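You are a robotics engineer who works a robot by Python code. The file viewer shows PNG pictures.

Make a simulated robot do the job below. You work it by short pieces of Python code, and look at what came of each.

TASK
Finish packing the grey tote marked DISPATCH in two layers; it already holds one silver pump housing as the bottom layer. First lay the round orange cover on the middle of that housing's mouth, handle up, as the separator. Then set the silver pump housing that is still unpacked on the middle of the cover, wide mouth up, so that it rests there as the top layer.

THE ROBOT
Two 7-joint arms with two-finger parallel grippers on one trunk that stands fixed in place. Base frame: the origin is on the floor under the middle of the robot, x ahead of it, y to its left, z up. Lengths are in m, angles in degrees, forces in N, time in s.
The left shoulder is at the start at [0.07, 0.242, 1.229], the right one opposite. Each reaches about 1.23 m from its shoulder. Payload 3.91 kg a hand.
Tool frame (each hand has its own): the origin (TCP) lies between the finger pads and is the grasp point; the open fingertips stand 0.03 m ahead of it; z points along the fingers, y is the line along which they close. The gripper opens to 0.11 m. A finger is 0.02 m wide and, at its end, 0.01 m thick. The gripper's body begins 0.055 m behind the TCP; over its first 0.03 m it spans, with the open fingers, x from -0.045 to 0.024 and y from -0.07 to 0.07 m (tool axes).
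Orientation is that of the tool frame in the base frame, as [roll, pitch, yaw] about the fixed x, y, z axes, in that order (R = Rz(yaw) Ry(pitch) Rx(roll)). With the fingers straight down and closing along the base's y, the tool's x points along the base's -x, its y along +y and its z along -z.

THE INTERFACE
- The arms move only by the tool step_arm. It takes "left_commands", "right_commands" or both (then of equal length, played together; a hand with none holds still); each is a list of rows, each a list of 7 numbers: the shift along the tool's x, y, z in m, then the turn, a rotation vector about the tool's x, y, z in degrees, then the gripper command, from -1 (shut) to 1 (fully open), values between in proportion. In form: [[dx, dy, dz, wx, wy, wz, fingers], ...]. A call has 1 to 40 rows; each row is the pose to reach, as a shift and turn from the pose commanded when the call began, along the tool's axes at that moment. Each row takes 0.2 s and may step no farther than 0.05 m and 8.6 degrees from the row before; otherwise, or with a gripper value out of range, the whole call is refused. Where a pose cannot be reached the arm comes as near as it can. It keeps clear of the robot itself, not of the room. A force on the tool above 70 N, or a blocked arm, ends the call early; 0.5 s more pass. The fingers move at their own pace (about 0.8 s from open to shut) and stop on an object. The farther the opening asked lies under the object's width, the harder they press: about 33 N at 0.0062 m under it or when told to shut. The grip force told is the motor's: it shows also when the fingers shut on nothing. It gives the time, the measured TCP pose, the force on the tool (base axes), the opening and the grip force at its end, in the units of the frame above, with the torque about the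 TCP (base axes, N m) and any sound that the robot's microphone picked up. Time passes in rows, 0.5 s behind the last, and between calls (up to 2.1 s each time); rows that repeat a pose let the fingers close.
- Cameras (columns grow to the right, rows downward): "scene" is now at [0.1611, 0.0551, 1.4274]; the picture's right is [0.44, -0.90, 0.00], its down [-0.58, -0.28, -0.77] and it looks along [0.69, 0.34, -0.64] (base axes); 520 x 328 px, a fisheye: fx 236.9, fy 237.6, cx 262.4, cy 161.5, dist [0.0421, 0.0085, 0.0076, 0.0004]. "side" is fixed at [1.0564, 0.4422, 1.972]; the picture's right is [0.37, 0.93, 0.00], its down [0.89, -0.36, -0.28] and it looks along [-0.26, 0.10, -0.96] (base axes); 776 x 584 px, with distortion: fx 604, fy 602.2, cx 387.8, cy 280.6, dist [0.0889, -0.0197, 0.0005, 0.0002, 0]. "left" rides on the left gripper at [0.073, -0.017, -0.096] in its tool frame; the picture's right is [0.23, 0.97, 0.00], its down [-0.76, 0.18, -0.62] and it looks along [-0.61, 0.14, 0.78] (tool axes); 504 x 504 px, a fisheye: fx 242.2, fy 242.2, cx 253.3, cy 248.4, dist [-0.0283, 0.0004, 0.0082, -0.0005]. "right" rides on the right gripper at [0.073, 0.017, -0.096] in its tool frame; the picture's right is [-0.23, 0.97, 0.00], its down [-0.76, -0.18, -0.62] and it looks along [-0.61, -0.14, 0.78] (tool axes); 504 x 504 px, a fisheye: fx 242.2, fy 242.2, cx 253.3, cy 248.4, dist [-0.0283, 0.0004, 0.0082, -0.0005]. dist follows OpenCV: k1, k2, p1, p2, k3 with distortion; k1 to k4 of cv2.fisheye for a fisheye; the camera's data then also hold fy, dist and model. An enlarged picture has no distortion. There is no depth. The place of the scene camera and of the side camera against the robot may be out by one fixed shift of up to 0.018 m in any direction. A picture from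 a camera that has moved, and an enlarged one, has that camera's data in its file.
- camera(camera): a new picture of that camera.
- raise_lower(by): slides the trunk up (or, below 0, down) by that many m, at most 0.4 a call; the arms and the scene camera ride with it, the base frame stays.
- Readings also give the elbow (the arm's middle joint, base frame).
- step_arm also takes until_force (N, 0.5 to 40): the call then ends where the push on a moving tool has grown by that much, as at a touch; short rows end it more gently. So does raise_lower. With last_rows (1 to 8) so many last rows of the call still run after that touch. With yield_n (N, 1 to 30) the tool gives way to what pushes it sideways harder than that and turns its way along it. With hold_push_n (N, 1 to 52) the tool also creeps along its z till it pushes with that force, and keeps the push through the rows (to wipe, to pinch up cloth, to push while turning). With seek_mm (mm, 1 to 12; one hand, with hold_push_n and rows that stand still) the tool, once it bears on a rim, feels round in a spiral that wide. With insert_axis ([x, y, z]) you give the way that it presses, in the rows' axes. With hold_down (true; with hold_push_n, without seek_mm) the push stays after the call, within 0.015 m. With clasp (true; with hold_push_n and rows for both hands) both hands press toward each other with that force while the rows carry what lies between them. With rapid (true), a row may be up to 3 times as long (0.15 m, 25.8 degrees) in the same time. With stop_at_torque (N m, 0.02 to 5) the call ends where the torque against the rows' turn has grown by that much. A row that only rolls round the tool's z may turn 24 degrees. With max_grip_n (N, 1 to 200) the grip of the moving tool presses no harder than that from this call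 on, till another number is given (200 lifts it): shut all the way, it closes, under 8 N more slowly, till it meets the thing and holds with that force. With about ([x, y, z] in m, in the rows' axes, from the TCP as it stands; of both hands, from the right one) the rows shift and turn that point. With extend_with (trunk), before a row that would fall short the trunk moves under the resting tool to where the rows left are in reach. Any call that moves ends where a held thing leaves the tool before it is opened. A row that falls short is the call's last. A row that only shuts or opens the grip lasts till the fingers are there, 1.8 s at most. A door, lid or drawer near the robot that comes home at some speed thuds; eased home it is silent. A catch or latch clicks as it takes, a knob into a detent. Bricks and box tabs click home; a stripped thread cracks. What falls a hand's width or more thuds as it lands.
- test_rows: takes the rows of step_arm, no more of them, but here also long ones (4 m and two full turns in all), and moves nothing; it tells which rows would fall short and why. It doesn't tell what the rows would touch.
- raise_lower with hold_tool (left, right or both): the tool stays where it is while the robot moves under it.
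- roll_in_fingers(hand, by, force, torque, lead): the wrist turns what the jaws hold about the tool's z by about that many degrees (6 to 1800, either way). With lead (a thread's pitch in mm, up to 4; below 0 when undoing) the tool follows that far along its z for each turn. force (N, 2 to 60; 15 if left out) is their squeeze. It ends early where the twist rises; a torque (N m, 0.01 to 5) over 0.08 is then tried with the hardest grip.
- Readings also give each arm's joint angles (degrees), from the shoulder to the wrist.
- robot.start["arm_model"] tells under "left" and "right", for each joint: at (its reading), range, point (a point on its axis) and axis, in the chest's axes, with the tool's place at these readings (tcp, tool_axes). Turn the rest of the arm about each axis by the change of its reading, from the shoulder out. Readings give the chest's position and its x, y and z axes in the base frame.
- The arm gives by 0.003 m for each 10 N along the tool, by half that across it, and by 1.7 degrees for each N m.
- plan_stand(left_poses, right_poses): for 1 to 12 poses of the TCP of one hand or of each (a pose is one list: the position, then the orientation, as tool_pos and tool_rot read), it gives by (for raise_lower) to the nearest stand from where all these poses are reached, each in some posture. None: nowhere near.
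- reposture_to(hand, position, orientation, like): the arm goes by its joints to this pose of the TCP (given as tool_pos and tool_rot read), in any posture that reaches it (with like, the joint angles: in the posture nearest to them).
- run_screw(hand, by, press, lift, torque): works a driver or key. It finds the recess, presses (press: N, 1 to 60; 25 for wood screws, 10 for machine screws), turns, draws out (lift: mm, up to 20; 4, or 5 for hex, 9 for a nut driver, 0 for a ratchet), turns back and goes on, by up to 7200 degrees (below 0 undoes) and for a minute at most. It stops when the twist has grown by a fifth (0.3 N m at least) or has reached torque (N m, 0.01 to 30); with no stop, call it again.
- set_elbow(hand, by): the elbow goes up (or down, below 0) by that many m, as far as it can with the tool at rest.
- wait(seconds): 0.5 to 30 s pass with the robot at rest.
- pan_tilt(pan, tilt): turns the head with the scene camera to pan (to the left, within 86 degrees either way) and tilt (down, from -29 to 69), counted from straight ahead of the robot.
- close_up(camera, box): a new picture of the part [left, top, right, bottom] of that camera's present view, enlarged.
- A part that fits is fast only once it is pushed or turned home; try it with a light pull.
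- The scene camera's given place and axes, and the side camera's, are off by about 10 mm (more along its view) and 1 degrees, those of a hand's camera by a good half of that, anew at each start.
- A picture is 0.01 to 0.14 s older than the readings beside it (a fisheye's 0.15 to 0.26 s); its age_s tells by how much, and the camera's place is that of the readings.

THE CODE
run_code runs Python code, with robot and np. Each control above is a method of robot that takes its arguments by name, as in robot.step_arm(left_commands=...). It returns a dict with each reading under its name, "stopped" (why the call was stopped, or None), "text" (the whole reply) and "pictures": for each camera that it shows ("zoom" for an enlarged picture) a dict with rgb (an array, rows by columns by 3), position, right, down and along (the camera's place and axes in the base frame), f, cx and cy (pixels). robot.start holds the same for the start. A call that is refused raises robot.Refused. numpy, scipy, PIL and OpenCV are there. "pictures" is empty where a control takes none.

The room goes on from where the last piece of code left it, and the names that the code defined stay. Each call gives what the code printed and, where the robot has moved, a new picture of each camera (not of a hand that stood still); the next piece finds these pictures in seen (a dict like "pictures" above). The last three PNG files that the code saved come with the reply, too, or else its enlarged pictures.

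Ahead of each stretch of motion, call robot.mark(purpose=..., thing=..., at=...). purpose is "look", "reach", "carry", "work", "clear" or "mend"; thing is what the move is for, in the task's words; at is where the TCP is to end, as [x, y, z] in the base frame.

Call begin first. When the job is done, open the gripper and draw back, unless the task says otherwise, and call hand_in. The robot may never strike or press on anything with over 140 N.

Request:
begin()

```text
The code runs in /workdir/runs/start0.
clock: 0.0
left_tool_pos: [0.5489, 0.6974, 1.243]
left_tool_rot: [-179.9, -0.1, -179.9]
left_wrist_force: [-0.9, 0.1, -1.2]
left_ft_torque: [0.02, -0.01, -0.03]
left_width: 0.1101
left_finger_force: 0.1
left_joint angles: [24.7, 104.5, -12.6, 106.6, 106.2, -97.9, 13.2]
left_elbow: [0.0495, 0.7696, 1.3632]
right_tool_pos: [0.794, 0.0305, 1.256]
right_tool_rot: [-179.9, 0.0, 180.0]
right_wrist_force: [-0.4, 0.5, -0.2]
right_ft_torque: [-0.01, 0.02, 0.01]
right_width: 0.11
right_finger_force: 0.2
right_joint angles: [93.8, 20.6, -70.7, 89.2, -86.9, 110.3, -110.3]
right_elbow: [0.5873, -0.3998, 1.2744]
trunk travel left (down, up): [-0.674, 0.266]
chest position: [0.0102, 0.0048, 1.2296]
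chest axes: [[1.0, 0.0004, -0.008], [-0.0004, 1.0, -0.0043], [0.008, 0.0043, 1.0]]
head pan, tilt: [26.2, 39.3]
at 0 s; pictures: scene, right, left, side
```

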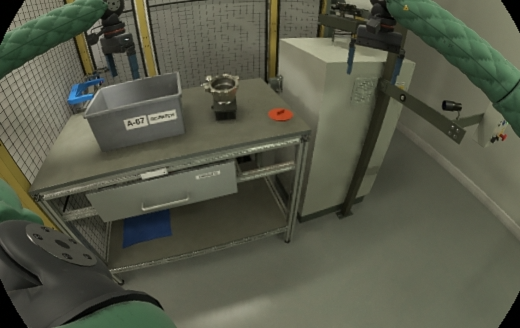

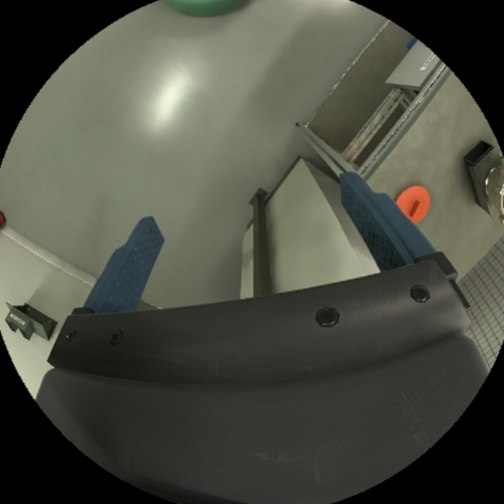

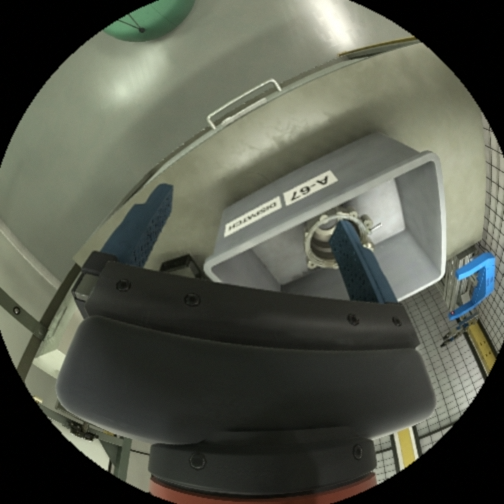

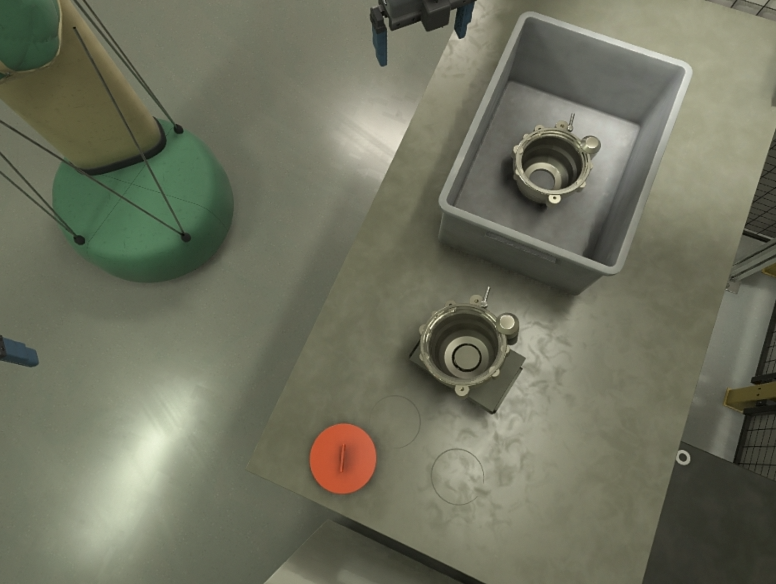

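```python
import numpy as np, cv2
from PIL import Image
print(robot.start.keys())
for k,p in robot.start['pictures'].items():
    print(k,{a:(b if a!='rgb' else b.shape) for a,b in p.items()})
print(robot.start['arm_model'])
Z={}
def zoom(cam,box,name):
    r=robot.close_up(camera=cam,box=box)
    p=r['pictures']['zoom']
    Z[name]=p
    Image.fromarray(p['rgb']).save(name+'.png')
    print(name,{a:(b if a!='rgb' else b.shape) for a,b in p.items()})
    return p
zoom('side',[400,275,540,415],'s_h2');
zoom('side',[490,100,620,230],'s_h1');
zoom('side',[290,405,400,515],'s_c');
```

```text
dict_keys(['stopped', 'text', 'clock', 'left_tool_pos', 'left_tool_rot', 'left_wrist_force', 'left_ft_torque', 'left_width', 'left_finger_force', 'left_joint angles', 'left_elbow', 'right_tool_pos', 'right_tool_rot', 'right_wrist_force', 'right_ft_torque', 'right_width', 'right_finger_force', 'right_joint angles', 'right_elbow', 'trunk travel left (down, up)', 'chest position', 'chest axes', 'head pan, tilt', 'pictures', 'arm_model'])
scene {'position': array([0.1611, 0.0551, 1.4274]), 'right': array([ 4.416e-01, -8.972e-01,  3.000e-04]), 'down': array([-0.5751, -0.2833, -0.7675]), 'along': array([ 0.6887,  0.3387, -0.6411]), 'f': 236.9, 'cx': 262.4, 'cy': 161.5, 'fy': 237.6, 'dist': array([0.0421, 0.0085, 0.0076, 0.0004]), 'model': 'fisheye', 'age_s': 0.198, 'rgb': (328, 520, 3)}
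right {'position': array([0.72  , 0.0476, 1.3525]), 'right': array([ 0.2258,  0.9742, -0.0019]), 'down': array([ 0.7623, -0.1754,  0.6229]), 'along': array([ 0.6065, -0.1422, -0.7823]), 'f': 242.2, 'cx': 253.3, 'cy': 248.4, 'fy': 242.2, 'dist': array([-0.0283,  0.0004,  0.0082, -0.0005]), 'model': 'fisheye', 'age_s': 0.234, 'rgb': (504, 504, 3)}
left {'position': array([0.4751, 0.6788, 1.3404]), 'right': array([-2.287e-01,  9.735e-01, -3.000e-04]), 'down': array([0.7627, 0.1794, 0.6212]), 'along': array([ 0.6049,  0.1418, -0.7836]), 'f': 242.2, 'cx': 253.3, 'cy': 248.4, 'fy': 242.2, 'dist': array([-0.0283,  0.0004,  0.0082, -0.0005]), 'model': 'fisheye', 'age_s': 0.206, 'rgb': (504, 504, 3)}
side {'position': array([1.0564, 0.4422, 1.972 ]), 'right': array([0.374 , 0.9274, 0.    ]), 'down': array([ 0.8907, -0.3592, -0.2786]), 'along': array([-0.2584,  0.1042, -0.9604]), 'f': 604.0, 'cx': 387.8, 'cy': 280.6, 'fy': 602.2, 'dist': array([ 0.0889, -0.0197,  0.0005,  0.0002,  0.    ]), 'model': 'radial', 'age_s': 0.081, 'rgb': (584, 776, 3)}
{'left': {'at': [24.74, 104.5, -12.59, 106.59, 106.2, -97.87, 13.16], 'range': [[-66.0, 170.0], [-23.0, 147.0], [-147.0, 147.0], [2.0, 144.0], [-164.0, 164.0], [-115.0, 115.0], [-172.0, 172.0]], 'point': [[0.0601, 0.1506, 0.0019], [0.0601, 0.2372, 0.0023], [0.0428, 0.3941, 0.0397], [0.0385, 0.7622, 0.1354], [0.1988, 0.7613, 0.1699], [0.5257, 0.685, 0.2206], [0.5265, 0.6854, 0.1656]], 'axis': [[0.0, -1.0, -0.0043], [0.9048, -0.0018, 0.4257], [0.1067, -0.9671, -0.2308], [0.205, 0.2485, -0.9467], [-0.9629, 0.2247, -0.1495], [-0.2258, -0.9741, -0.0098], [-0.0146, -0.0067, 0.9999]], 'slides': [False, False, False, False, False, False, False], 'tcp': [0.5285, 0.6863, 0.0307], 'tool_axes': [[-0.9999, -0.0017, -0.0146], [-0.0018, 1.0, 0.0067], [0.0146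, 0.0067, -0.9999]]}, 'right': {'at': [93.79, 20.6, -70.71, 89.17, -86.88, 110.33, -110.31], 'range': [[-66.0, 170.0], [-23.0, 147.0], [-147.0, 147.0], [2.0, 144.0], [-164.0, 164.0], [-115.0, 115.0], [-172.0, 172.0]], 'point': [[0.0601, -0.1611, 0.0005], [0.0601, -0.2478, 0.0002], [0.2116, -0.3049, 0.0112], [0.5763, -0.4054, 0.0502], [0.6619, -0.2789, 0.1098], [0.7706, 0.0188, 0.2316], [0.7714, 0.0192, 0.1766]], 'axis': [[0.0, -1.0, -0.0043], [0.0741, 0.0043, -0.9972], [0.9335, -0.352, 0.0679], [-0.1858, -0.3132, 0.9313], [0.32, 0.8769, 0.3588], [-0.9378, 0.3471, -0.0119], [0.0154, 0.0072, -0.9999]], 'slides': [False, False, False, False, False, False, False], 'tcp': [0.7735, 0.0201, 0.0416], 'tool_axes': [[-0.9999, -0.0001, -0.0154], [-0.0002, 1.0, 0.0072], [0.0154, 0.0072, -0.9999]]}}
s_h2 {'position': array([1.0564, 0.4422, 1.972 ]), 'right': array([0.374 , 0.9274, 0.    ]), 'down': array([ 0.8907, -0.3592, -0.2786]), 'along': array([-0.2584,  0.1042, -0.9604]), 'f': 2521.7, 'cx': 46.6, 'cy': 23.4, 'age_s': 0.081, 'rgb': (584, 776, 3)}
s_h1 {'position': array([1.0564, 0.4422, 1.972 ]), 'right': array([0.374 , 0.9274, 0.    ]), 'down': array([ 0.8907, -0.3592, -0.2786]), 'along': array([-0.2584,  0.1042, -0.9604]), 'f': 2726.6, 'cx': -357.7, 'cy': 809.8, 'age_s': 0.081, 'rgb': (584, 776, 3)}
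s_c {'position': array([1.0564, 0.4422, 1.972 ]), 'right': array([0.374 , 0.9274, 0.    ]), 'down': array([ 0.8907, -0.3592, -0.2786]), 'along': array([-0.2584,  0.1042, -0.9604]), 'f': 3263.1, 'cx': 617.6, 'cy': -670.0, 'age_s': 0.081, 'rgb': (584, 776, 3)}
at 0 s; pictures: s_h2.png, s_h1.png, s_c.png
```

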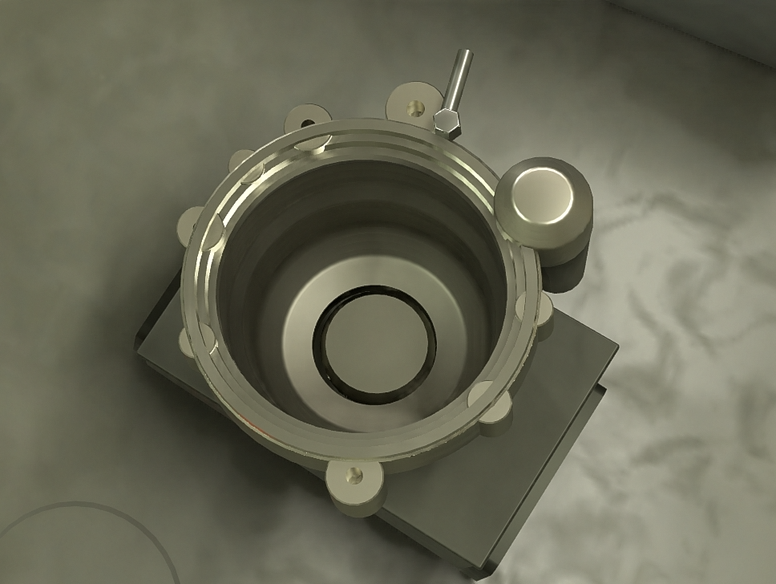

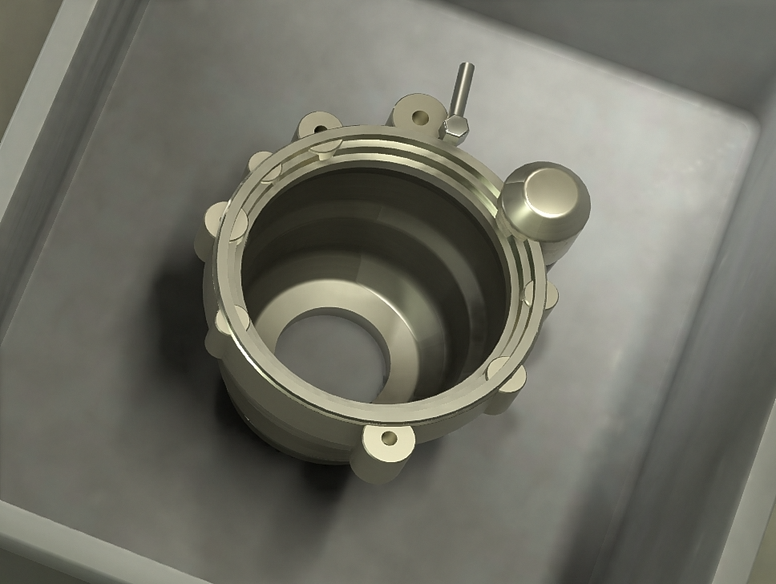

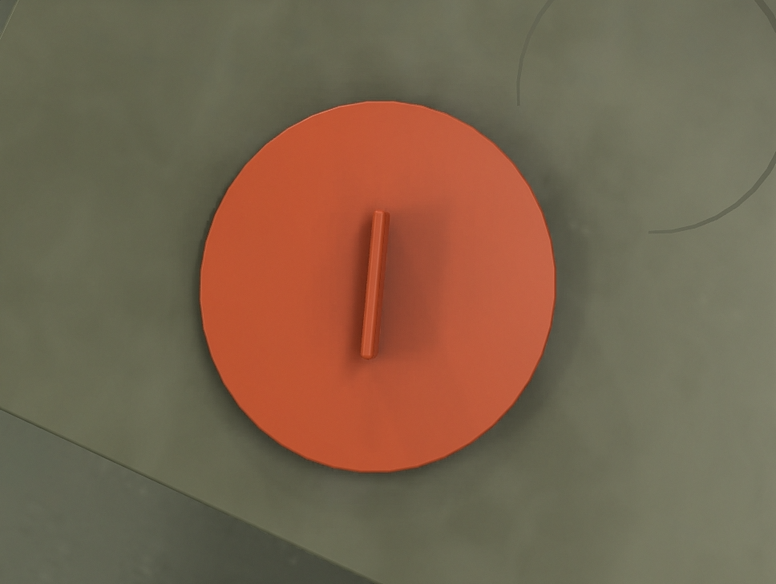

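```python
zoom('scene',[190,62,260,127],'c_h2');
zoom('scene',[256,96,306,134],'c_c');
zoom('scene',[75,60,195,160],'c_t');
```

```text
c_h2 {'position': array([0.1611, 0.0551, 1.4274]), 'right': array([ 4.416e-01, -8.972e-01,  3.000e-04]), 'down': array([-0.5751, -0.2833, -0.7675]), 'along': array([ 0.6887,  0.3387, -0.6411]), 'f': 1619.1, 'cx': 536.5, 'cy': 745.6, 'age_s': 0.198, 'rgb': (520, 520, 3)}
c_c {'position': array([0.1611, 0.0551, 1.4274]), 'right': array([ 4.416e-01, -8.972e-01,  3.000e-04]), 'down': array([-0.5751, -0.2833, -0.7675]), 'along': array([ 0.6887,  0.3387, -0.6411]), 'f': 1939.8, 'cx': 102.3, 'cy': 648.8, 'age_s': 0.198, 'rgb': (520, 520, 3)}
c_t {'position': array([0.1611, 0.0551, 1.4274]), 'right': array([ 4.416e-01, -8.972e-01,  3.000e-04]), 'down': array([-0.5751, -0.2833, -0.7675]), 'along': array([ 0.6887,  0.3387, -0.6411]), 'f': 701.9, 'cx': 724.2, 'cy': 457.8, 'age_s': 0.198, 'rgb': (520, 520, 3)}
at 0 s; pictures: c_h2.png, c_c.png, c_t.png
```

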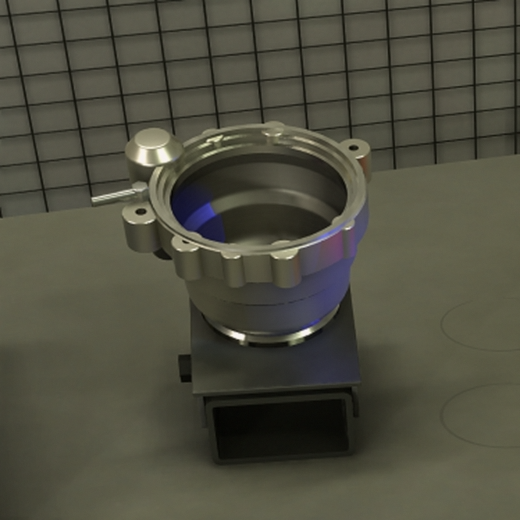

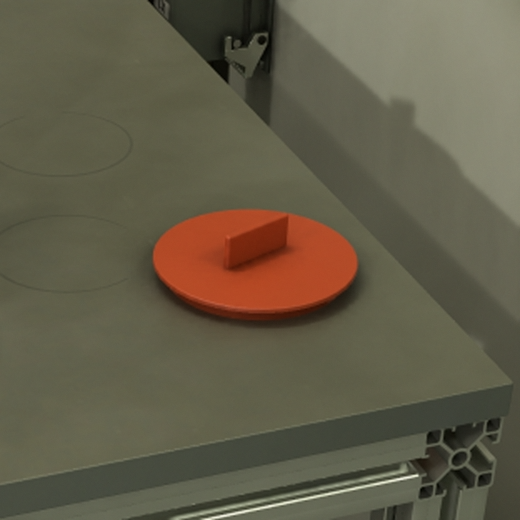

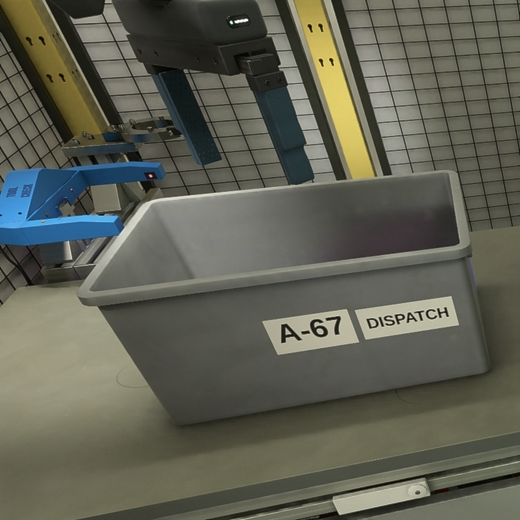

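```python
zoom('right',[380,170,450,240],'r_c');
zoom('right',[430,130,504,240],'r_h2');
zoom('left',[290,190,390,290],'l_h1');
```

```text
r_c {'position': array([0.72  , 0.0476, 1.3525]), 'right': array([ 0.2258,  0.9742, -0.0019]), 'down': array([ 0.7623, -0.1754,  0.6229]), 'along': array([ 0.6065, -0.1422, -0.7823]), 'f': 891.0, 'cx': -519.3, 'cy': 473.1, 'age_s': 0.234, 'rgb': (504, 504, 3)}
r_h2 {'position': array([0.72  , 0.0476, 1.3525]), 'right': array([ 0.2258,  0.9742, -0.0019]), 'down': array([ 0.7623, -0.1754,  0.6229]), 'along': array([ 0.6065, -0.1422, -0.7823]), 'f': 239.9, 'cx': -10.5, 'cy': 514.2, 'age_s': 0.234, 'rgb': (504, 504, 3)}
l_h1 {'position': array([0.4751, 0.6788, 1.3404]), 'right': array([-2.287e-01,  9.735e-01, -3.000e-04]), 'down': array([0.7627, 0.1794, 0.6212]), 'along': array([ 0.6049,  0.1418, -0.7836]), 'f': 999.2, 'cx': -152.7, 'cy': 293.4, 'age_s': 0.206, 'rgb': (504, 504, 3)}
at 0 s; pictures: r_c.png, r_h2.png, l_h1.png
```

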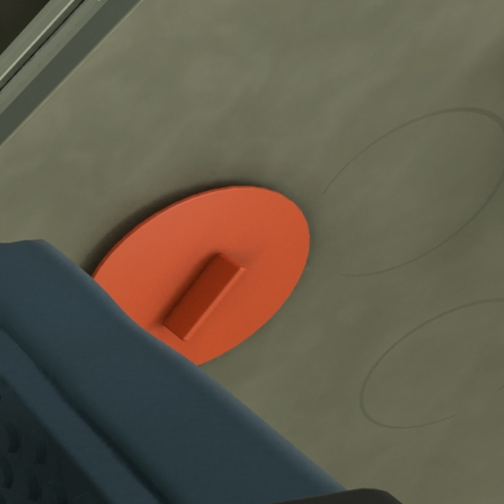

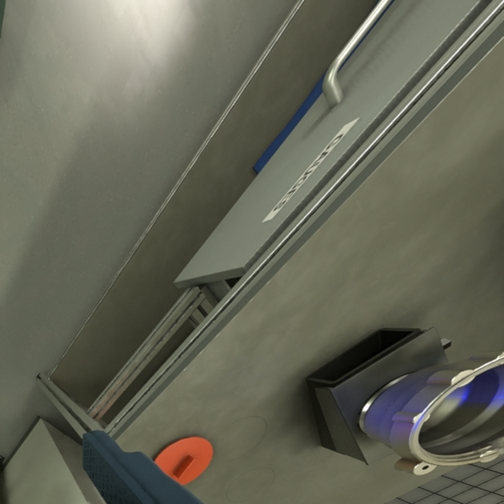

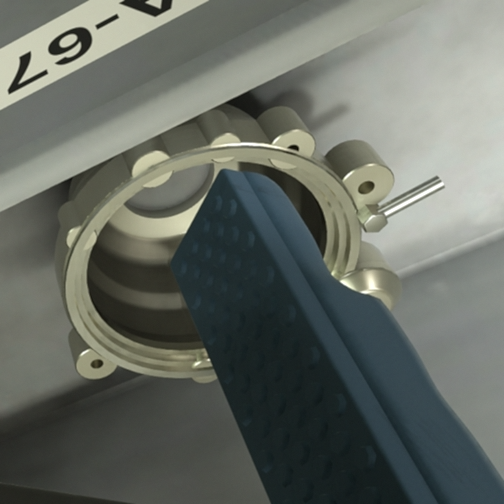

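```python
from scipy.spatial.transform import Rotation as Rot
from scipy.optimize import least_squares
np.set_printoptions(precision=4,suppress=True)
def axes(p): return np.array([p['right'],p['down'],p['along']],float).T
def ray(p,u,v):
    f=p['f'];fy=p.get('fy',f)
    K=np.array([[f,0,p['cx']],[0,fy,p['cy']],[0,0,1]],float)
    pt=np.array([[[u,v]]],float)
    if p.get('model')=='fisheye': x=cv2.fisheye.undistortPoints(pt,K,np.array(p['dist'],float))[0,0]
    elif p.get('model')=='radial': x=cv2.undistortPoints(pt,K,np.array(p['dist'],float))[0,0]
    else: x=np.array([(u-p['cx'])/f,(v-p['cy'])/fy])
    d=axes(p)@np.array([x[0],x[1],1]); return np.array(p['position'],float),d/np.linalg.norm(d)
def proj(p,P):
    P=np.atleast_2d(np.array(P,float)); c=(P-p['position'])@axes(p)
    f=p['f'];fy=p.get('fy',f)
    K=np.array([[f,0,p['cx']],[0,fy,p['cy']],[0,0,1]],float)
    if p.get('model')=='fisheye': return cv2.fisheye.projectPoints(c[None].copy(),np.zeros(3),np.zeros(3),K,np.array(p['dist'],float))[0].reshape(-1,2)
    if p.get('model')=='radial': return cv2.projectPoints(c.copy(),np.zeros(3),np.zeros(3),K,np.array(p['dist'],float))[0].reshape(-1,2)
    return np.c_[c[:,0]/c[:,2]*f+p['cx'],c[:,1]/c[:,2]*fy+p['cy']]
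def tri(*obs):
    A=np.zeros((3,3));b=np.zeros(3);rs=[ray(*o) for o in obs]
    for o,d in rs:
        M=np.eye(3)-np.outer(d,d);A+=M;b+=M@o
    X=np.linalg.solve(A,b)
    return X,np.array([np.linalg.norm(np.cross(X-o,d)) for o,d in rs])
def onz(p,u,v,z):
    o,d=ray(p,u,v);return o+d*(z-o[2])/d[2]
S=robot.start['pictures']
print('handle A',tri((Z['s_c'],381,212),(Z['c_c'],229,237),(Z['r_c'],244,267)))
print('handle B',tri((Z['s_c'],368,357),(Z['c_c'],288,215),(Z['r_c'],185,341)))
print('handle A',tri((Z['s_c'],381,212),(Z['c_c'],229,237)),tri((Z['s_c'],381,212),(Z['r_c'],244,267)),tri((Z['c_c'],229,237),(Z['r_c'],244,267)))
print('h2 lug1',tri((Z['s_h2'],355,476),(Z['c_h2'],354,148),(Z['r_h2'],423,467)))
print('h2 lug2',tri((Z['s_h2'],415,108),(Z['c_h2'],140,212)))
print('h2 cap',tri((Z['s_h2'],543,195),(Z['c_h2'],152,137)))
print('h2 tube',tri((Z['s_h2'],466,51),(Z['c_h2'],92,199)))
print('h1 lug1',tri((Z['s_h1'],389,438),(Z['l_h1'],97,364)))
print('h1 lug2',tri((Z['s_h1'],420,118),(Z['l_h1'],367,187)))
print('h1 tube',tri((Z['s_h1'],467,64),(Z['l_h1'],441,182)))
print('table corner',tri((S['side'],247,468),(Z['c_c'],511,384)))
print('tote corners',tri((S['side'],441,205),(Z['c_t'],470,247)),tri((S['side'],617,273),(Z['c_t'],456,171)),tri((S['side'],524,13),(Z['c_t'],80,295)),tri((S['side'],691,67),(Z['c_t'],147,199)))
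```

```text
handle A (array([1.0075, 0.387 , 0.9381]), array([0.0064, 0.0133, 0.0105]))
handle B (array([1.0463, 0.3687, 0.9378]), array([0.0063, 0.0134, 0.0099]))
handle A (array([1.0089, 0.39  , 0.9467]), array([0.008, 0.008])) (array([1.0091, 0.3832, 0.9254]), array([0.0027, 0.0027])) (array([1.0024, 0.3875, 0.9406]), array([0.0115, 0.0115]))
h2 lug1 (array([1.0039, 0.5855, 1.0653]), array([0.0077, 0.0115, 0.0084]))
h2 lug2 (array([0.8888, 0.6623, 1.0604]), array([0.007, 0.007]))
h2 cap (array([0.9396, 0.6865, 1.0839]), array([0.0074, 0.0074]))
h2 tube (array([0.8774, 0.6868, 1.0678]), array([0.0067, 0.0067]))
h1 lug1 (array([0.7616, 0.8718, 0.9893]), array([0.0038, 0.0038]))
h1 lug2 (array([0.6419, 0.9439, 0.9906]), array([0.0051, 0.0051]))
h1 tube (array([0.63  , 0.9687, 0.9962]), array([0.0059, 0.0059]))
table corner (array([0.9828, 0.2278, 0.9178]), array([0.0072, 0.0072]))
tote corners (array([0.7341, 0.6636, 1.0918]), array([0.0023, 0.0023])) (array([0.9346, 0.8663, 1.091 ]), array([0.0043, 0.0043])) (array([0.4619, 0.9331, 1.0931]), array([0.0036, 0.0036])) (array([0.6608, 1.1408, 1.0928]), array([0.0066, 0.0066]))
at 0 s; pictures: none, as the robot has not moved
```

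```python
zoom('side',[355,0,490,90],'s_lf');
zoom('side',[0,310,110,395],'s_rf');
zoom('scene',[335,20,415,100],'c_rf');
```

```text
s_lf {'position': array([1.0564, 0.4422, 1.972 ]), 'right': array([0.374 , 0.9274, 0.    ]), 'down': array([ 0.8907, -0.3592, -0.2786]), 'along': array([-0.2584,  0.1042, -0.9604]), 'f': 3508.7, 'cx': 188.8, 'cy': 1644.8, 'age_s': 0.081, 'rgb': (584, 776, 3)}
s_rf {'position': array([1.0564, 0.4422, 1.972 ]), 'right': array([0.374 , 0.9274, 0.    ]), 'down': array([ 0.8907, -0.3592, -0.2786]), 'along': array([-0.2584,  0.1042, -0.9604]), 'f': 4198.7, 'cx': 2641.5, 'cy': -197.9, 'age_s': 0.081, 'rgb': (584, 776, 3)}
c_rf {'position': array([0.1611, 0.0551, 1.4274]), 'right': array([ 0.4416, -0.8972,  0.0003]), 'down': array([-0.5751, -0.2833, -0.7675]), 'along': array([ 0.6887,  0.3387, -0.6411]), 'f': 1025.1, 'cx': -329.9, 'cy': 791.7, 'age_s': 0.198, 'rgb': (520, 520, 3)}
at 0 s; pictures: s_lf.png, s_rf.png, c_rf.png
```

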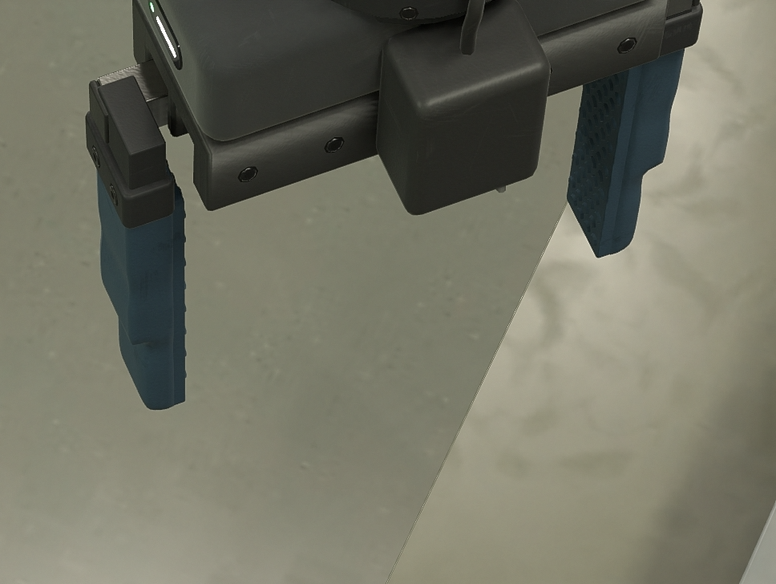

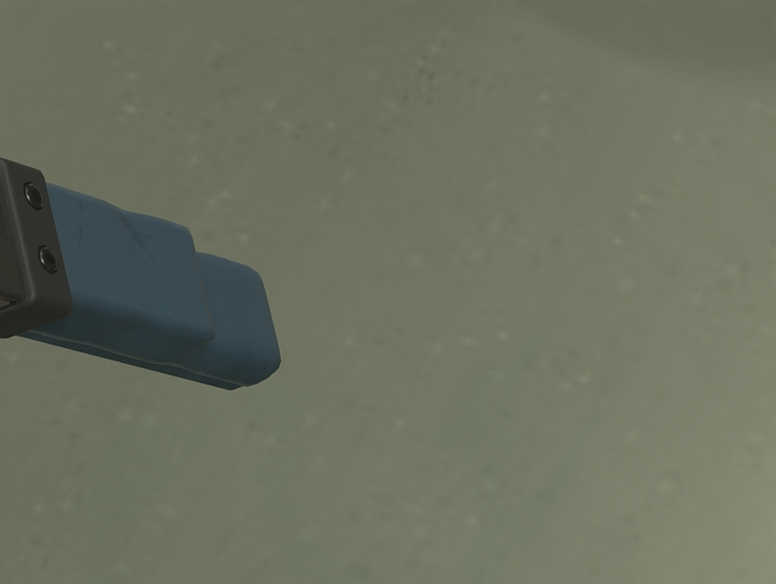

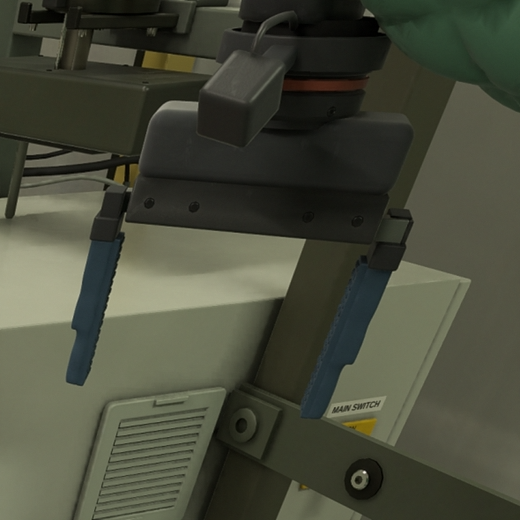

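```python
zoom('scene',[200,68,246,114],'c_h2b');
zoom('scene',[95,35,150,90],'c_lf');
zoom('right',[464,160,504,215],'r_h2b');
for n in ['c_h2b','c_lf','r_h2b']:
    Image.fromarray(Z[n]['rgb']).resize((Z[n]['rgb'].shape[1]*2,Z[n]['rgb'].shape[0]*2),Image.LANCZOS).save(n+'.png')
```

```text
c_h2b {'position': array([0.1611, 0.0551, 1.4274]), 'right': array([ 0.4416, -0.8972,  0.0003]), 'down': array([-0.5751, -0.2833, -0.7675]), 'along': array([ 0.6887,  0.3387, -0.6411]), 'f': 1939.8, 'cx': 601.3, 'cy': 864.8, 'age_s': 0.198, 'rgb': (520, 520, 3)}
c_lf {'position': array([0.1611, 0.0551, 1.4274]), 'right': array([ 0.4416, -0.8972,  0.0003]), 'down': array([-0.5751, -0.2833, -0.7675]), 'along': array([ 0.6887,  0.3387, -0.6411]), 'f': 1330.8, 'cx': 1215.4, 'cy': 938.3, 'age_s': 0.198, 'rgb': (520, 520, 3)}
r_h2b {'position': array([0.72  , 0.0476, 1.3525]), 'right': array([ 0.2258,  0.9742, -0.0019]), 'down': array([ 0.7623, -0.1754,  0.6229]), 'along': array([ 0.6065, -0.1422, -0.7823]), 'f': 710.3, 'cx': -879.5, 'cy': 565.4, 'age_s': 0.234, 'rgb': (504, 504, 3)}
at 0 s; pictures: c_h2b.png, c_lf.png, r_h2b.png
```

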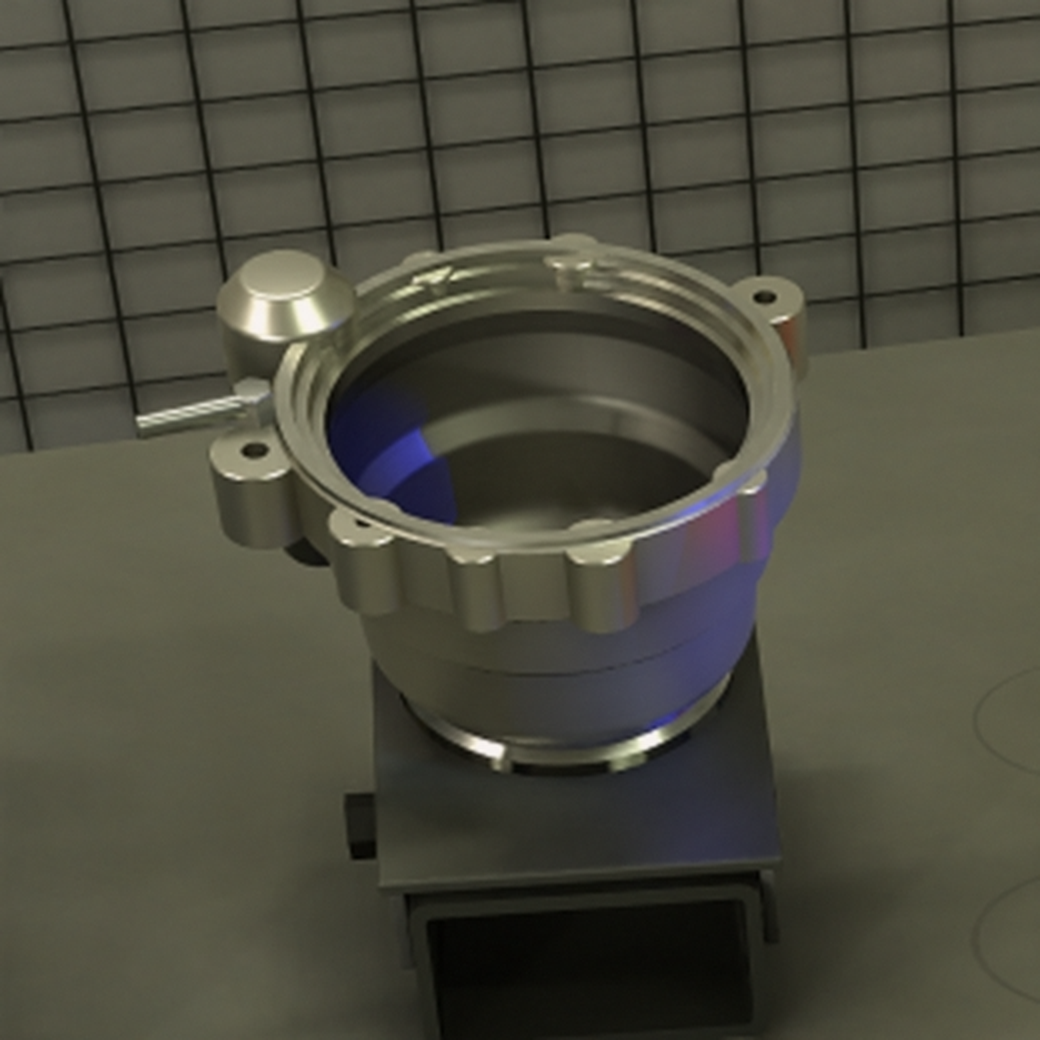

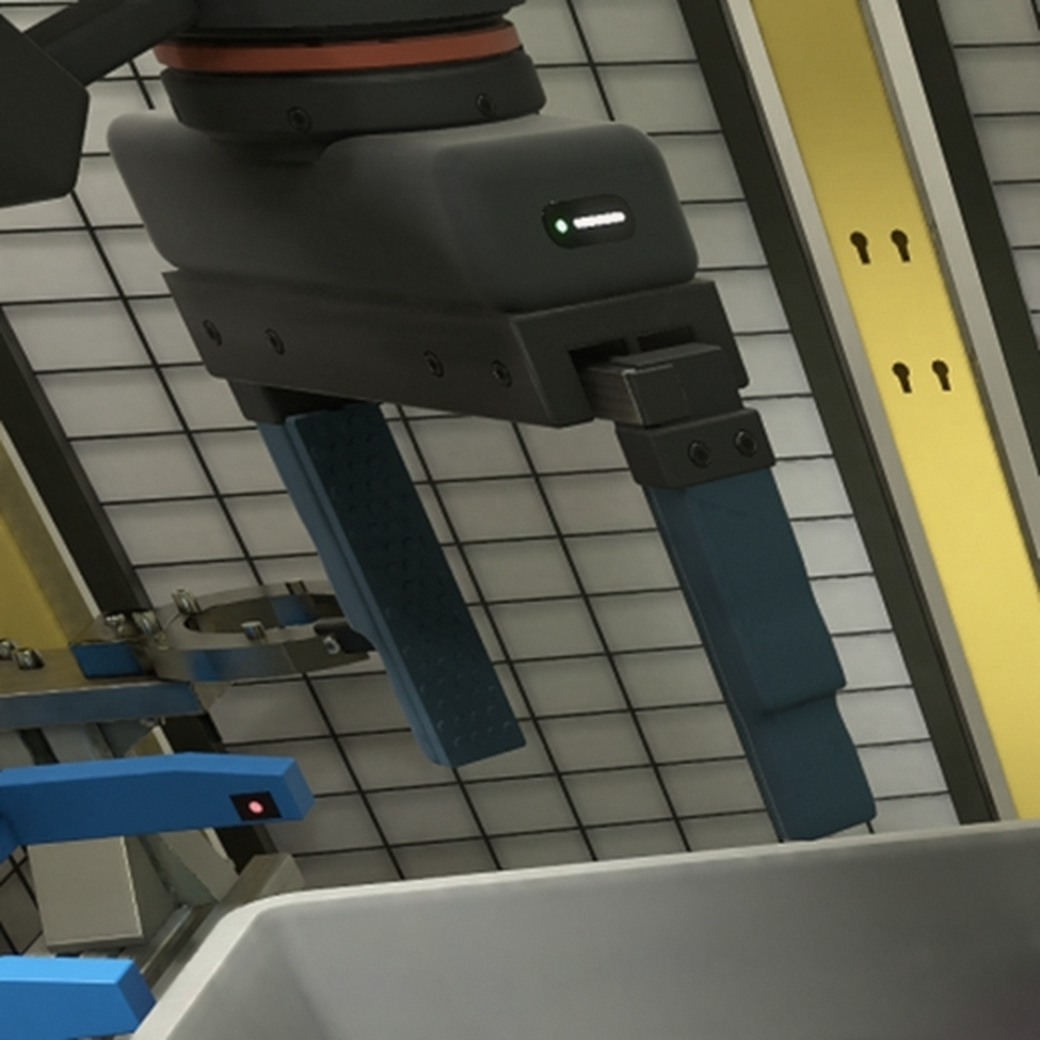

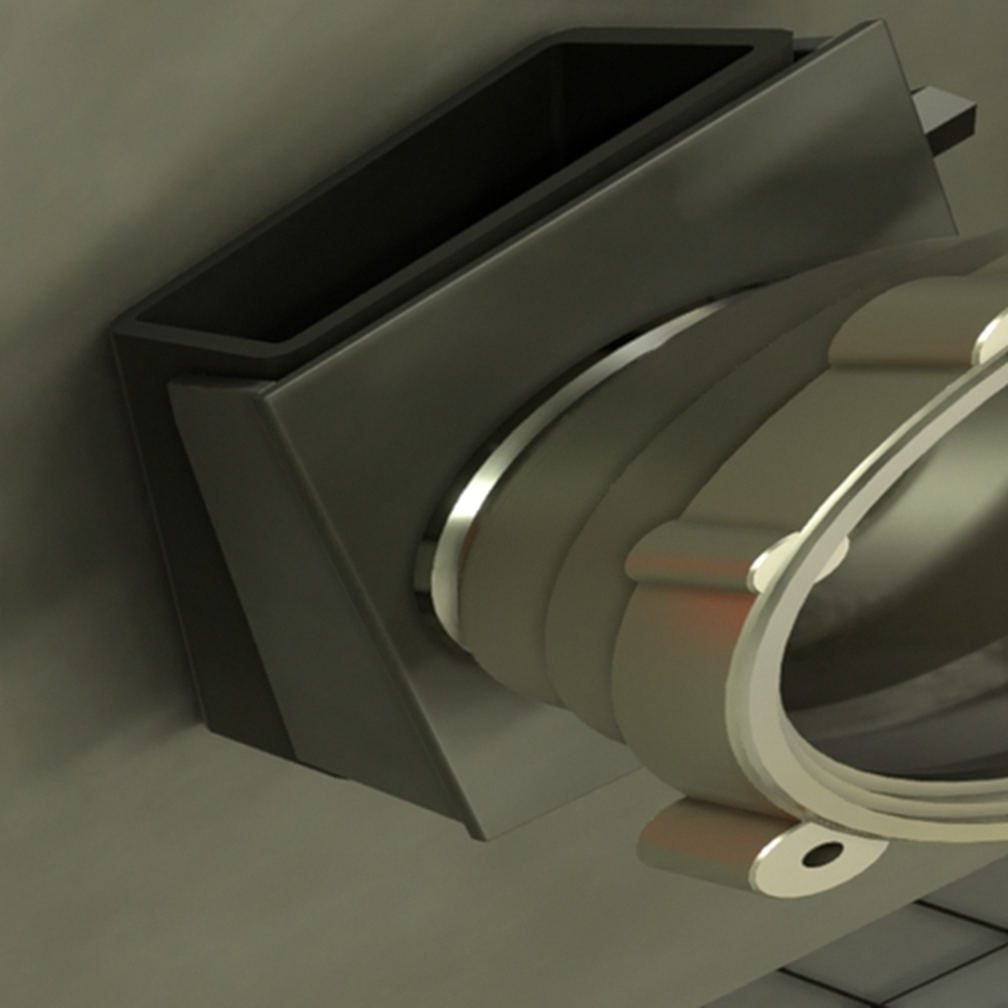

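```python
zoom('left',[125,165,205,245],'l_f');
zoom('left',[195,160,345,290],'l_lab');
zoom('scene',[115,95,185,145],'c_lab');
def up(n,k=2):
    Image.fromarray(Z[n]['rgb']).resize((Z[n]['rgb'].shape[1]*k,Z[n]['rgb'].shape[0]*k),Image.LANCZOS).save(n+'.png')
for n in ['l_f','l_lab','c_lab']: up(n)
```

```text
l_f {'position': array([0.4751, 0.6788, 1.3404]), 'right': array([-0.2287,  0.9735, -0.0003]), 'down': array([0.7627, 0.1794, 0.6212]), 'along': array([ 0.6049,  0.1418, -0.7836]), 'f': 1199.6, 'cx': 746.6, 'cy': 503.2, 'age_s': 0.206, 'rgb': (504, 504, 3)}
l_lab {'position': array([0.4751, 0.6788, 1.3404]), 'right': array([-0.2287,  0.9735, -0.0003]), 'down': array([0.7627, 0.1794, 0.6212]), 'along': array([ 0.6049,  0.1418, -0.7836]), 'f': 740.6, 'cx': 191.5, 'cy': 334.5, 'age_s': 0.206, 'rgb': (504, 504, 3)}
c_lab {'position': array([0.1611, 0.0551, 1.4274]), 'right': array([ 0.4416, -0.8972,  0.0003]), 'down': array([-0.5751, -0.2833, -0.7675]), 'along': array([ 0.6887,  0.3387, -0.6411]), 'f': 1361.3, 'cx': 979.4, 'cy': 528.9, 'age_s': 0.198, 'rgb': (520, 520, 3)}
at 0 s; pictures: l_f.png, l_lab.png, c_lab.png
```

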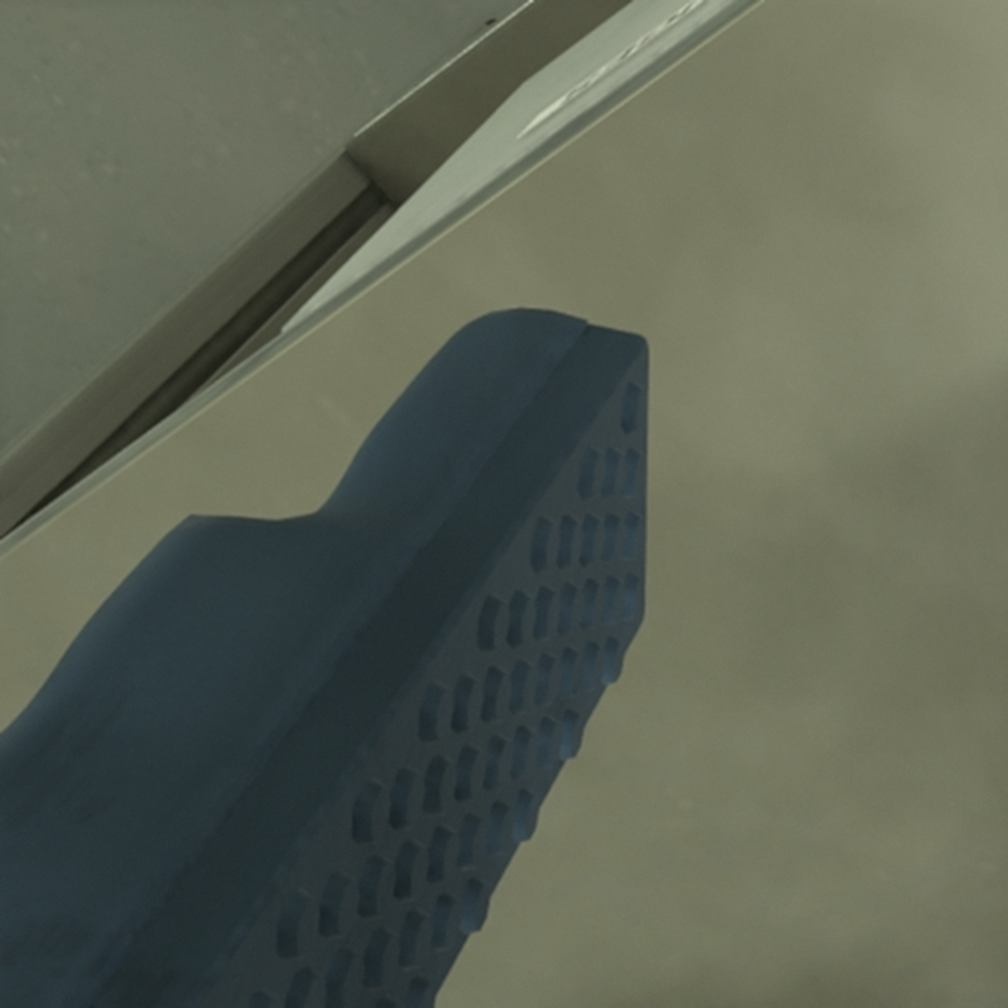

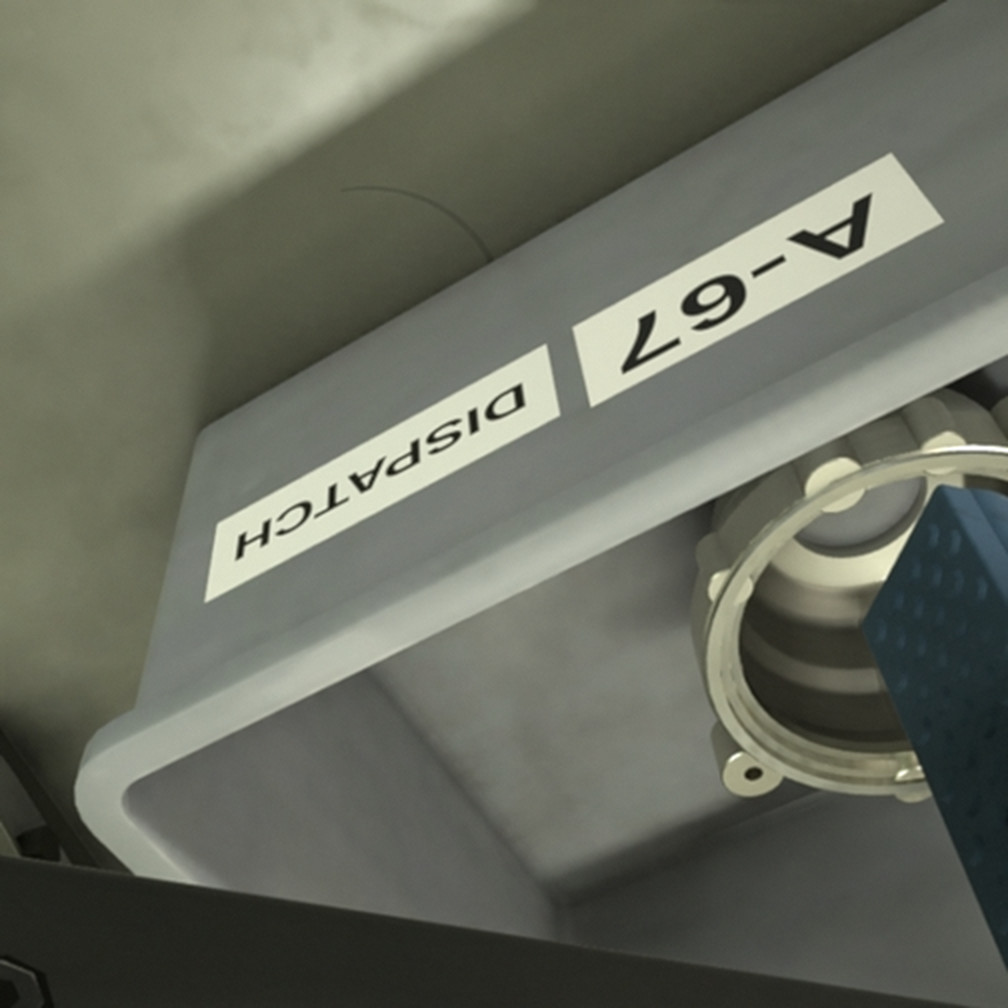

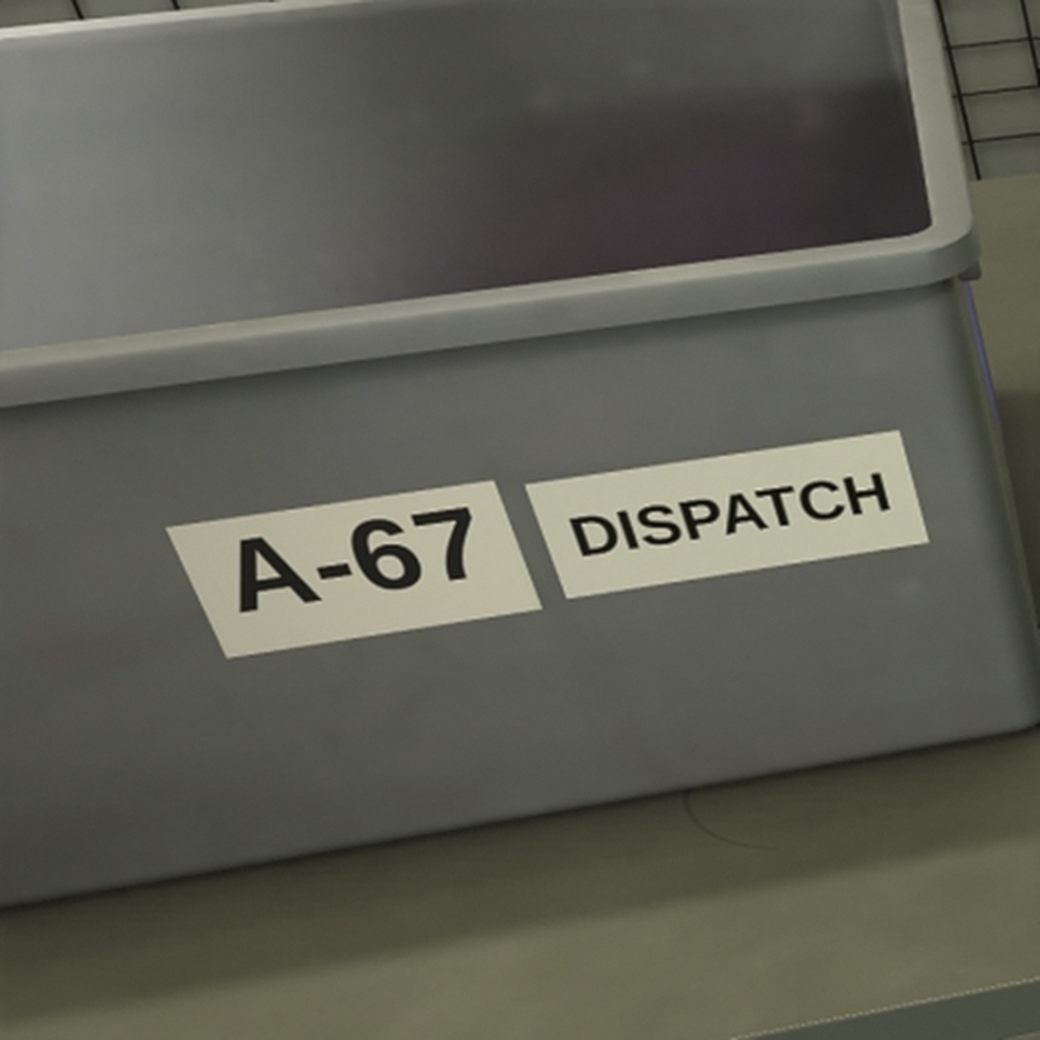

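```python
CAM={'s':'side','c':'scene','l':'left','r':'right'}
def pose(r,h='left'): return np.array(r[h+'_tool_pos'],float),Rot.from_euler('xyz',r[h+'_tool_rot'],degrees=True).as_matrix()
L0=pose(robot.start);R0=pose(robot.start,'right')
def h(u,v,k=2): return ((u+.5)/k-.5,(v+.5)/k-.5)
OBS={
'hA':[('s_c',381,212),('c_c',229,237),('r_c',244,267)],
'hB':[('s_c',368,357),('c_c',288,215),('r_c',185,341)],
'2l1':[('s_h2',355,476),('c_h2b',*h(764,297)),('r_h2b',*h(823,855))],
'2l2':[('s_h2',415.5,108),('c_h2b',*h(254,451))],
'2cap':[('s_h2',543,195),('c_h2b',*h(283,273))],
'1l1':[('s_h1',389,438),('l_h1',97,364),('l_lab',*h(753,774))],
'1l2':[('s_h1',420,118),('l_h1',367,187)],
'stA':[('s_h2',137,349),('c_h2b',*h(781,860)),('r_h2b',*h(266,399))],
'stB':[('c_h2b',*h(380,885)),('r_h2b',*h(884,20))],
'stC':[('s_h2',482,569),('r_h2b',*h(485,840))],
'a1':[('l_lab',*h(944,221)),('c_lab',*h(165,527))],
'a2':[('l_lab',*h(892,152)),('c_lab',*h(227,658))],
'a3':[('l_lab',*h(572,327)),('c_lab',*h(543,608))],
'a4':[('l_lab',*h(590,407)),('c_lab',*h(495,480))],
'd1':[('l_lab',*h(204,602)),('c_lab',*h(899,430))],
'd2':[('l_lab',*h(217,523)),('c_lab',*h(929,542))],
}
# finger corner observations: (pic,u,v,pose,width,sx,sy)
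FO=[('s_lf',598,257,L0,.11,-1,1),('s_lf',567,201,L0,.11,1,1),('s_lf',185,401,L0,.11,-1,-1),
('c_lf',*h(452,767),L0,.11,1,1),('c_lf',*h(525,745),L0,.11,-1,1),
('s_rf',232,390,R0,.11,-1,1),('c_rf',82,386,R0,.11,1,1),('c_rf',303,418,R0,.11,1,-1),
('l_h1',220,170,L0,.11,1,1),('l_h1',171,261,L0,.11,-1,1),('l_f',*h(648,338),L0,.11,1,-1),('l_f',*h(645,618),L0,.11,-1,-1)]
CORR={k:np.zeros(6) for k in 'sclr'}
def cor(n,C=None,p=None):
    C=CORR if C is None else C
    p=dict(Z[n] if p is None else p);c=C[n[0]];A=axes(p)
    U,_,Vt=np.linalg.svd(A);A=U@Vt
    p['position']=p['position']+A@c[:3];A=A@Rot.from_rotvec(c[3:]).as_matrix()
    p['right'],p['down'],p['along']=A.T;return p
def ba(verbose=True):
    global CORR,PTS,FG
    names=list(OBS)
    x0=np.r_[np.concatenate([CORR[k] for k in 'sclr']),[0.01,0,0.03],np.concatenate([tri(*[(cor(n),u,v) for n,u,v in OBS[k]])[0] for k in names])]
    pics=set([o[0] for k in OBS for o in OBS[k]]+[o[0] for o in FO])
    def res(x,show=False):
        C={k:x[6*i:6*i+6] for i,k in enumerate('sclr')};fg=x[24:27];P=x[27:].reshape(-1,3)
        cp={n:cor(n,C) for n in pics};r=[]
        def e(n,u,v,X,s,lab):
            o,d=ray(cp[n],u,v);w=X-o;D=np.linalg.norm(w);err=w-d*(w@d)
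            if show: print(lab,n,round(np.linalg.norm(err)*1000,2),end=' | ')
            r.extend(err/np.hypot(s,0.0004*D))
        for k,X in zip(names,P):
            for n,u,v in OBS[k]: e(n,u,v,X,0.0003,k)
        for n,u,v,(t,R),w,sx,sy in FO: e(n,u,v,t+R@np.array([sx*fg[0],sy*(w/2+fg[1]),fg[2]]),0.0004,'f')
        for k in 'sclr':
            s=1 if k in 'sc' else .6
            r.extend(C[k][:3]/(0.01*s));r.extend(C[k][3:]/(0.015*s))
        r.extend((fg-[0.01,0,0.03])/[0.002,0.0007,0.002])
        return np.array(r)
    s=least_squares(res,x0,x_scale=0.01,loss='soft_l1',f_scale=2)
    CORR={k:s.x[6*i:6*i+6] for i,k in enumerate('sclr')};FG=s.x[24:27]
    PTS=dict(zip(names,s.x[27:].reshape(-1,3)))
    sd=np.sqrt(np.diag(np.linalg.inv(s.jac.T@s.jac)))
    if verbose:
        res(s.x,True);print()
    print(s.cost,CORR,FG)
    for k,d in zip(names,sd[27:].reshape(-1,3)): print(k,PTS[k],d)
ba()
```

```text
hA s_c 0.42 | hA c_c 0.55 | hA r_c 0.49 | hB s_c 0.33 | hB c_c 0.33 | hB r_c 0.33 | 2l1 s_h2 0.29 | 2l1 c_h2b 0.37 | 2l1 r_h2b 0.15 | 2l2 s_h2 0.04 | 2l2 c_h2b 0.04 | 2cap s_h2 0.07 | 2cap c_h2b 0.09 | 1l1 s_h1 0.23 | 1l1 l_h1 0.05 | 1l1 l_lab 0.16 | 1l2 s_h1 0.28 | 1l2 l_h1 0.11 | stA s_h2 0.31 | stA c_h2b 0.03 | stA r_h2b 0.21 | stB c_h2b 0.06 | stB r_h2b 0.04 | stC s_h2 0.25 | stC r_h2b 0.18 | a1 l_lab 0.06 | a1 c_lab 0.14 | a2 l_lab 0.03 | a2 c_lab 0.07 | a3 l_lab 0.02 | a3 c_lab 0.04 | a4 l_lab 0.02 | a4 c_lab 0.04 | d1 l_lab 0.02 | d1 c_lab 0.04 | d2 l_lab 0.02 | d2 c_lab 0.04 | f s_lf 0.4 | f s_lf 0.37 | f s_lf 0.21 | f c_lf 0.11 | f c_lf 0.17 | f s_rf 0.1 | f c_rf 0.5 | f c_rf 0.53 | f l_h1 0.14 | f l_h1 0.21 | f l_f 0.17 | f l_f 0.27 | 
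12.227878643366694 {'s': array([ 0.0052, -0.0009,  0.0045, -0.0069, -0.0048, -0.0046]), 'c': array([ 0.0081,  0.0148, -0.0079, -0.0021,  0.0096,  0.0019]), 'l': array([-0.0012,  0.0025, -0.0083, -0.001 ,  0.0004, -0.0002]), 'r': array([ 0.0058,  0.0043,  0.0068, -0.0012, -0.0079,  0.0074])} [0.0094 0.001  0.0302]
hA [1.0168 0.3811 0.9275] [0.0017 0.0009 0.0032]
hB [1.056  0.3625 0.9272] [0.0017 0.0009 0.0033]
2l1 [1.0128 0.5803 1.0585] [0.0011 0.0009 0.0031]
2l2 [0.895  0.6578 1.0457] [0.001  0.0009 0.0028]
2cap [0.9461 0.6821 1.0695] [0.0009 0.001  0.003 ]
1l1 [0.7656 0.8709 0.9884] [0.0012 0.0017 0.0026]
1l2 [0.6444 0.9442 0.9876] [0.0011 0.0021 0.0026]
stA [0.9285 0.5342 0.9474] [0.0014 0.001  0.003 ]
stB [0.8707 0.6188 0.9478] [0.0015 0.0014 0.003 ]
stC [1.0592 0.6223 0.9825] [0.0015 0.0012 0.0035]
a1 [0.5696 0.8312 1.0201] [0.0011 0.0014 0.0022]
a2 [0.5696 0.8315 0.9747] [0.0013 0.0016 0.0023]
a3 [0.6334 0.7674 0.9753] [0.0013 0.0013 0.0023]
a4 [0.6335 0.7675 1.02  ] [0.0011 0.0011 0.0022]
d1 [0.7161 0.6835 1.0179] [0.0013 0.001  0.0023]
d2 [0.7161 0.6836 0.978 ] [0.0014 0.0011 0.0024]
at 0 s; pictures: none, as the robot has not moved
```

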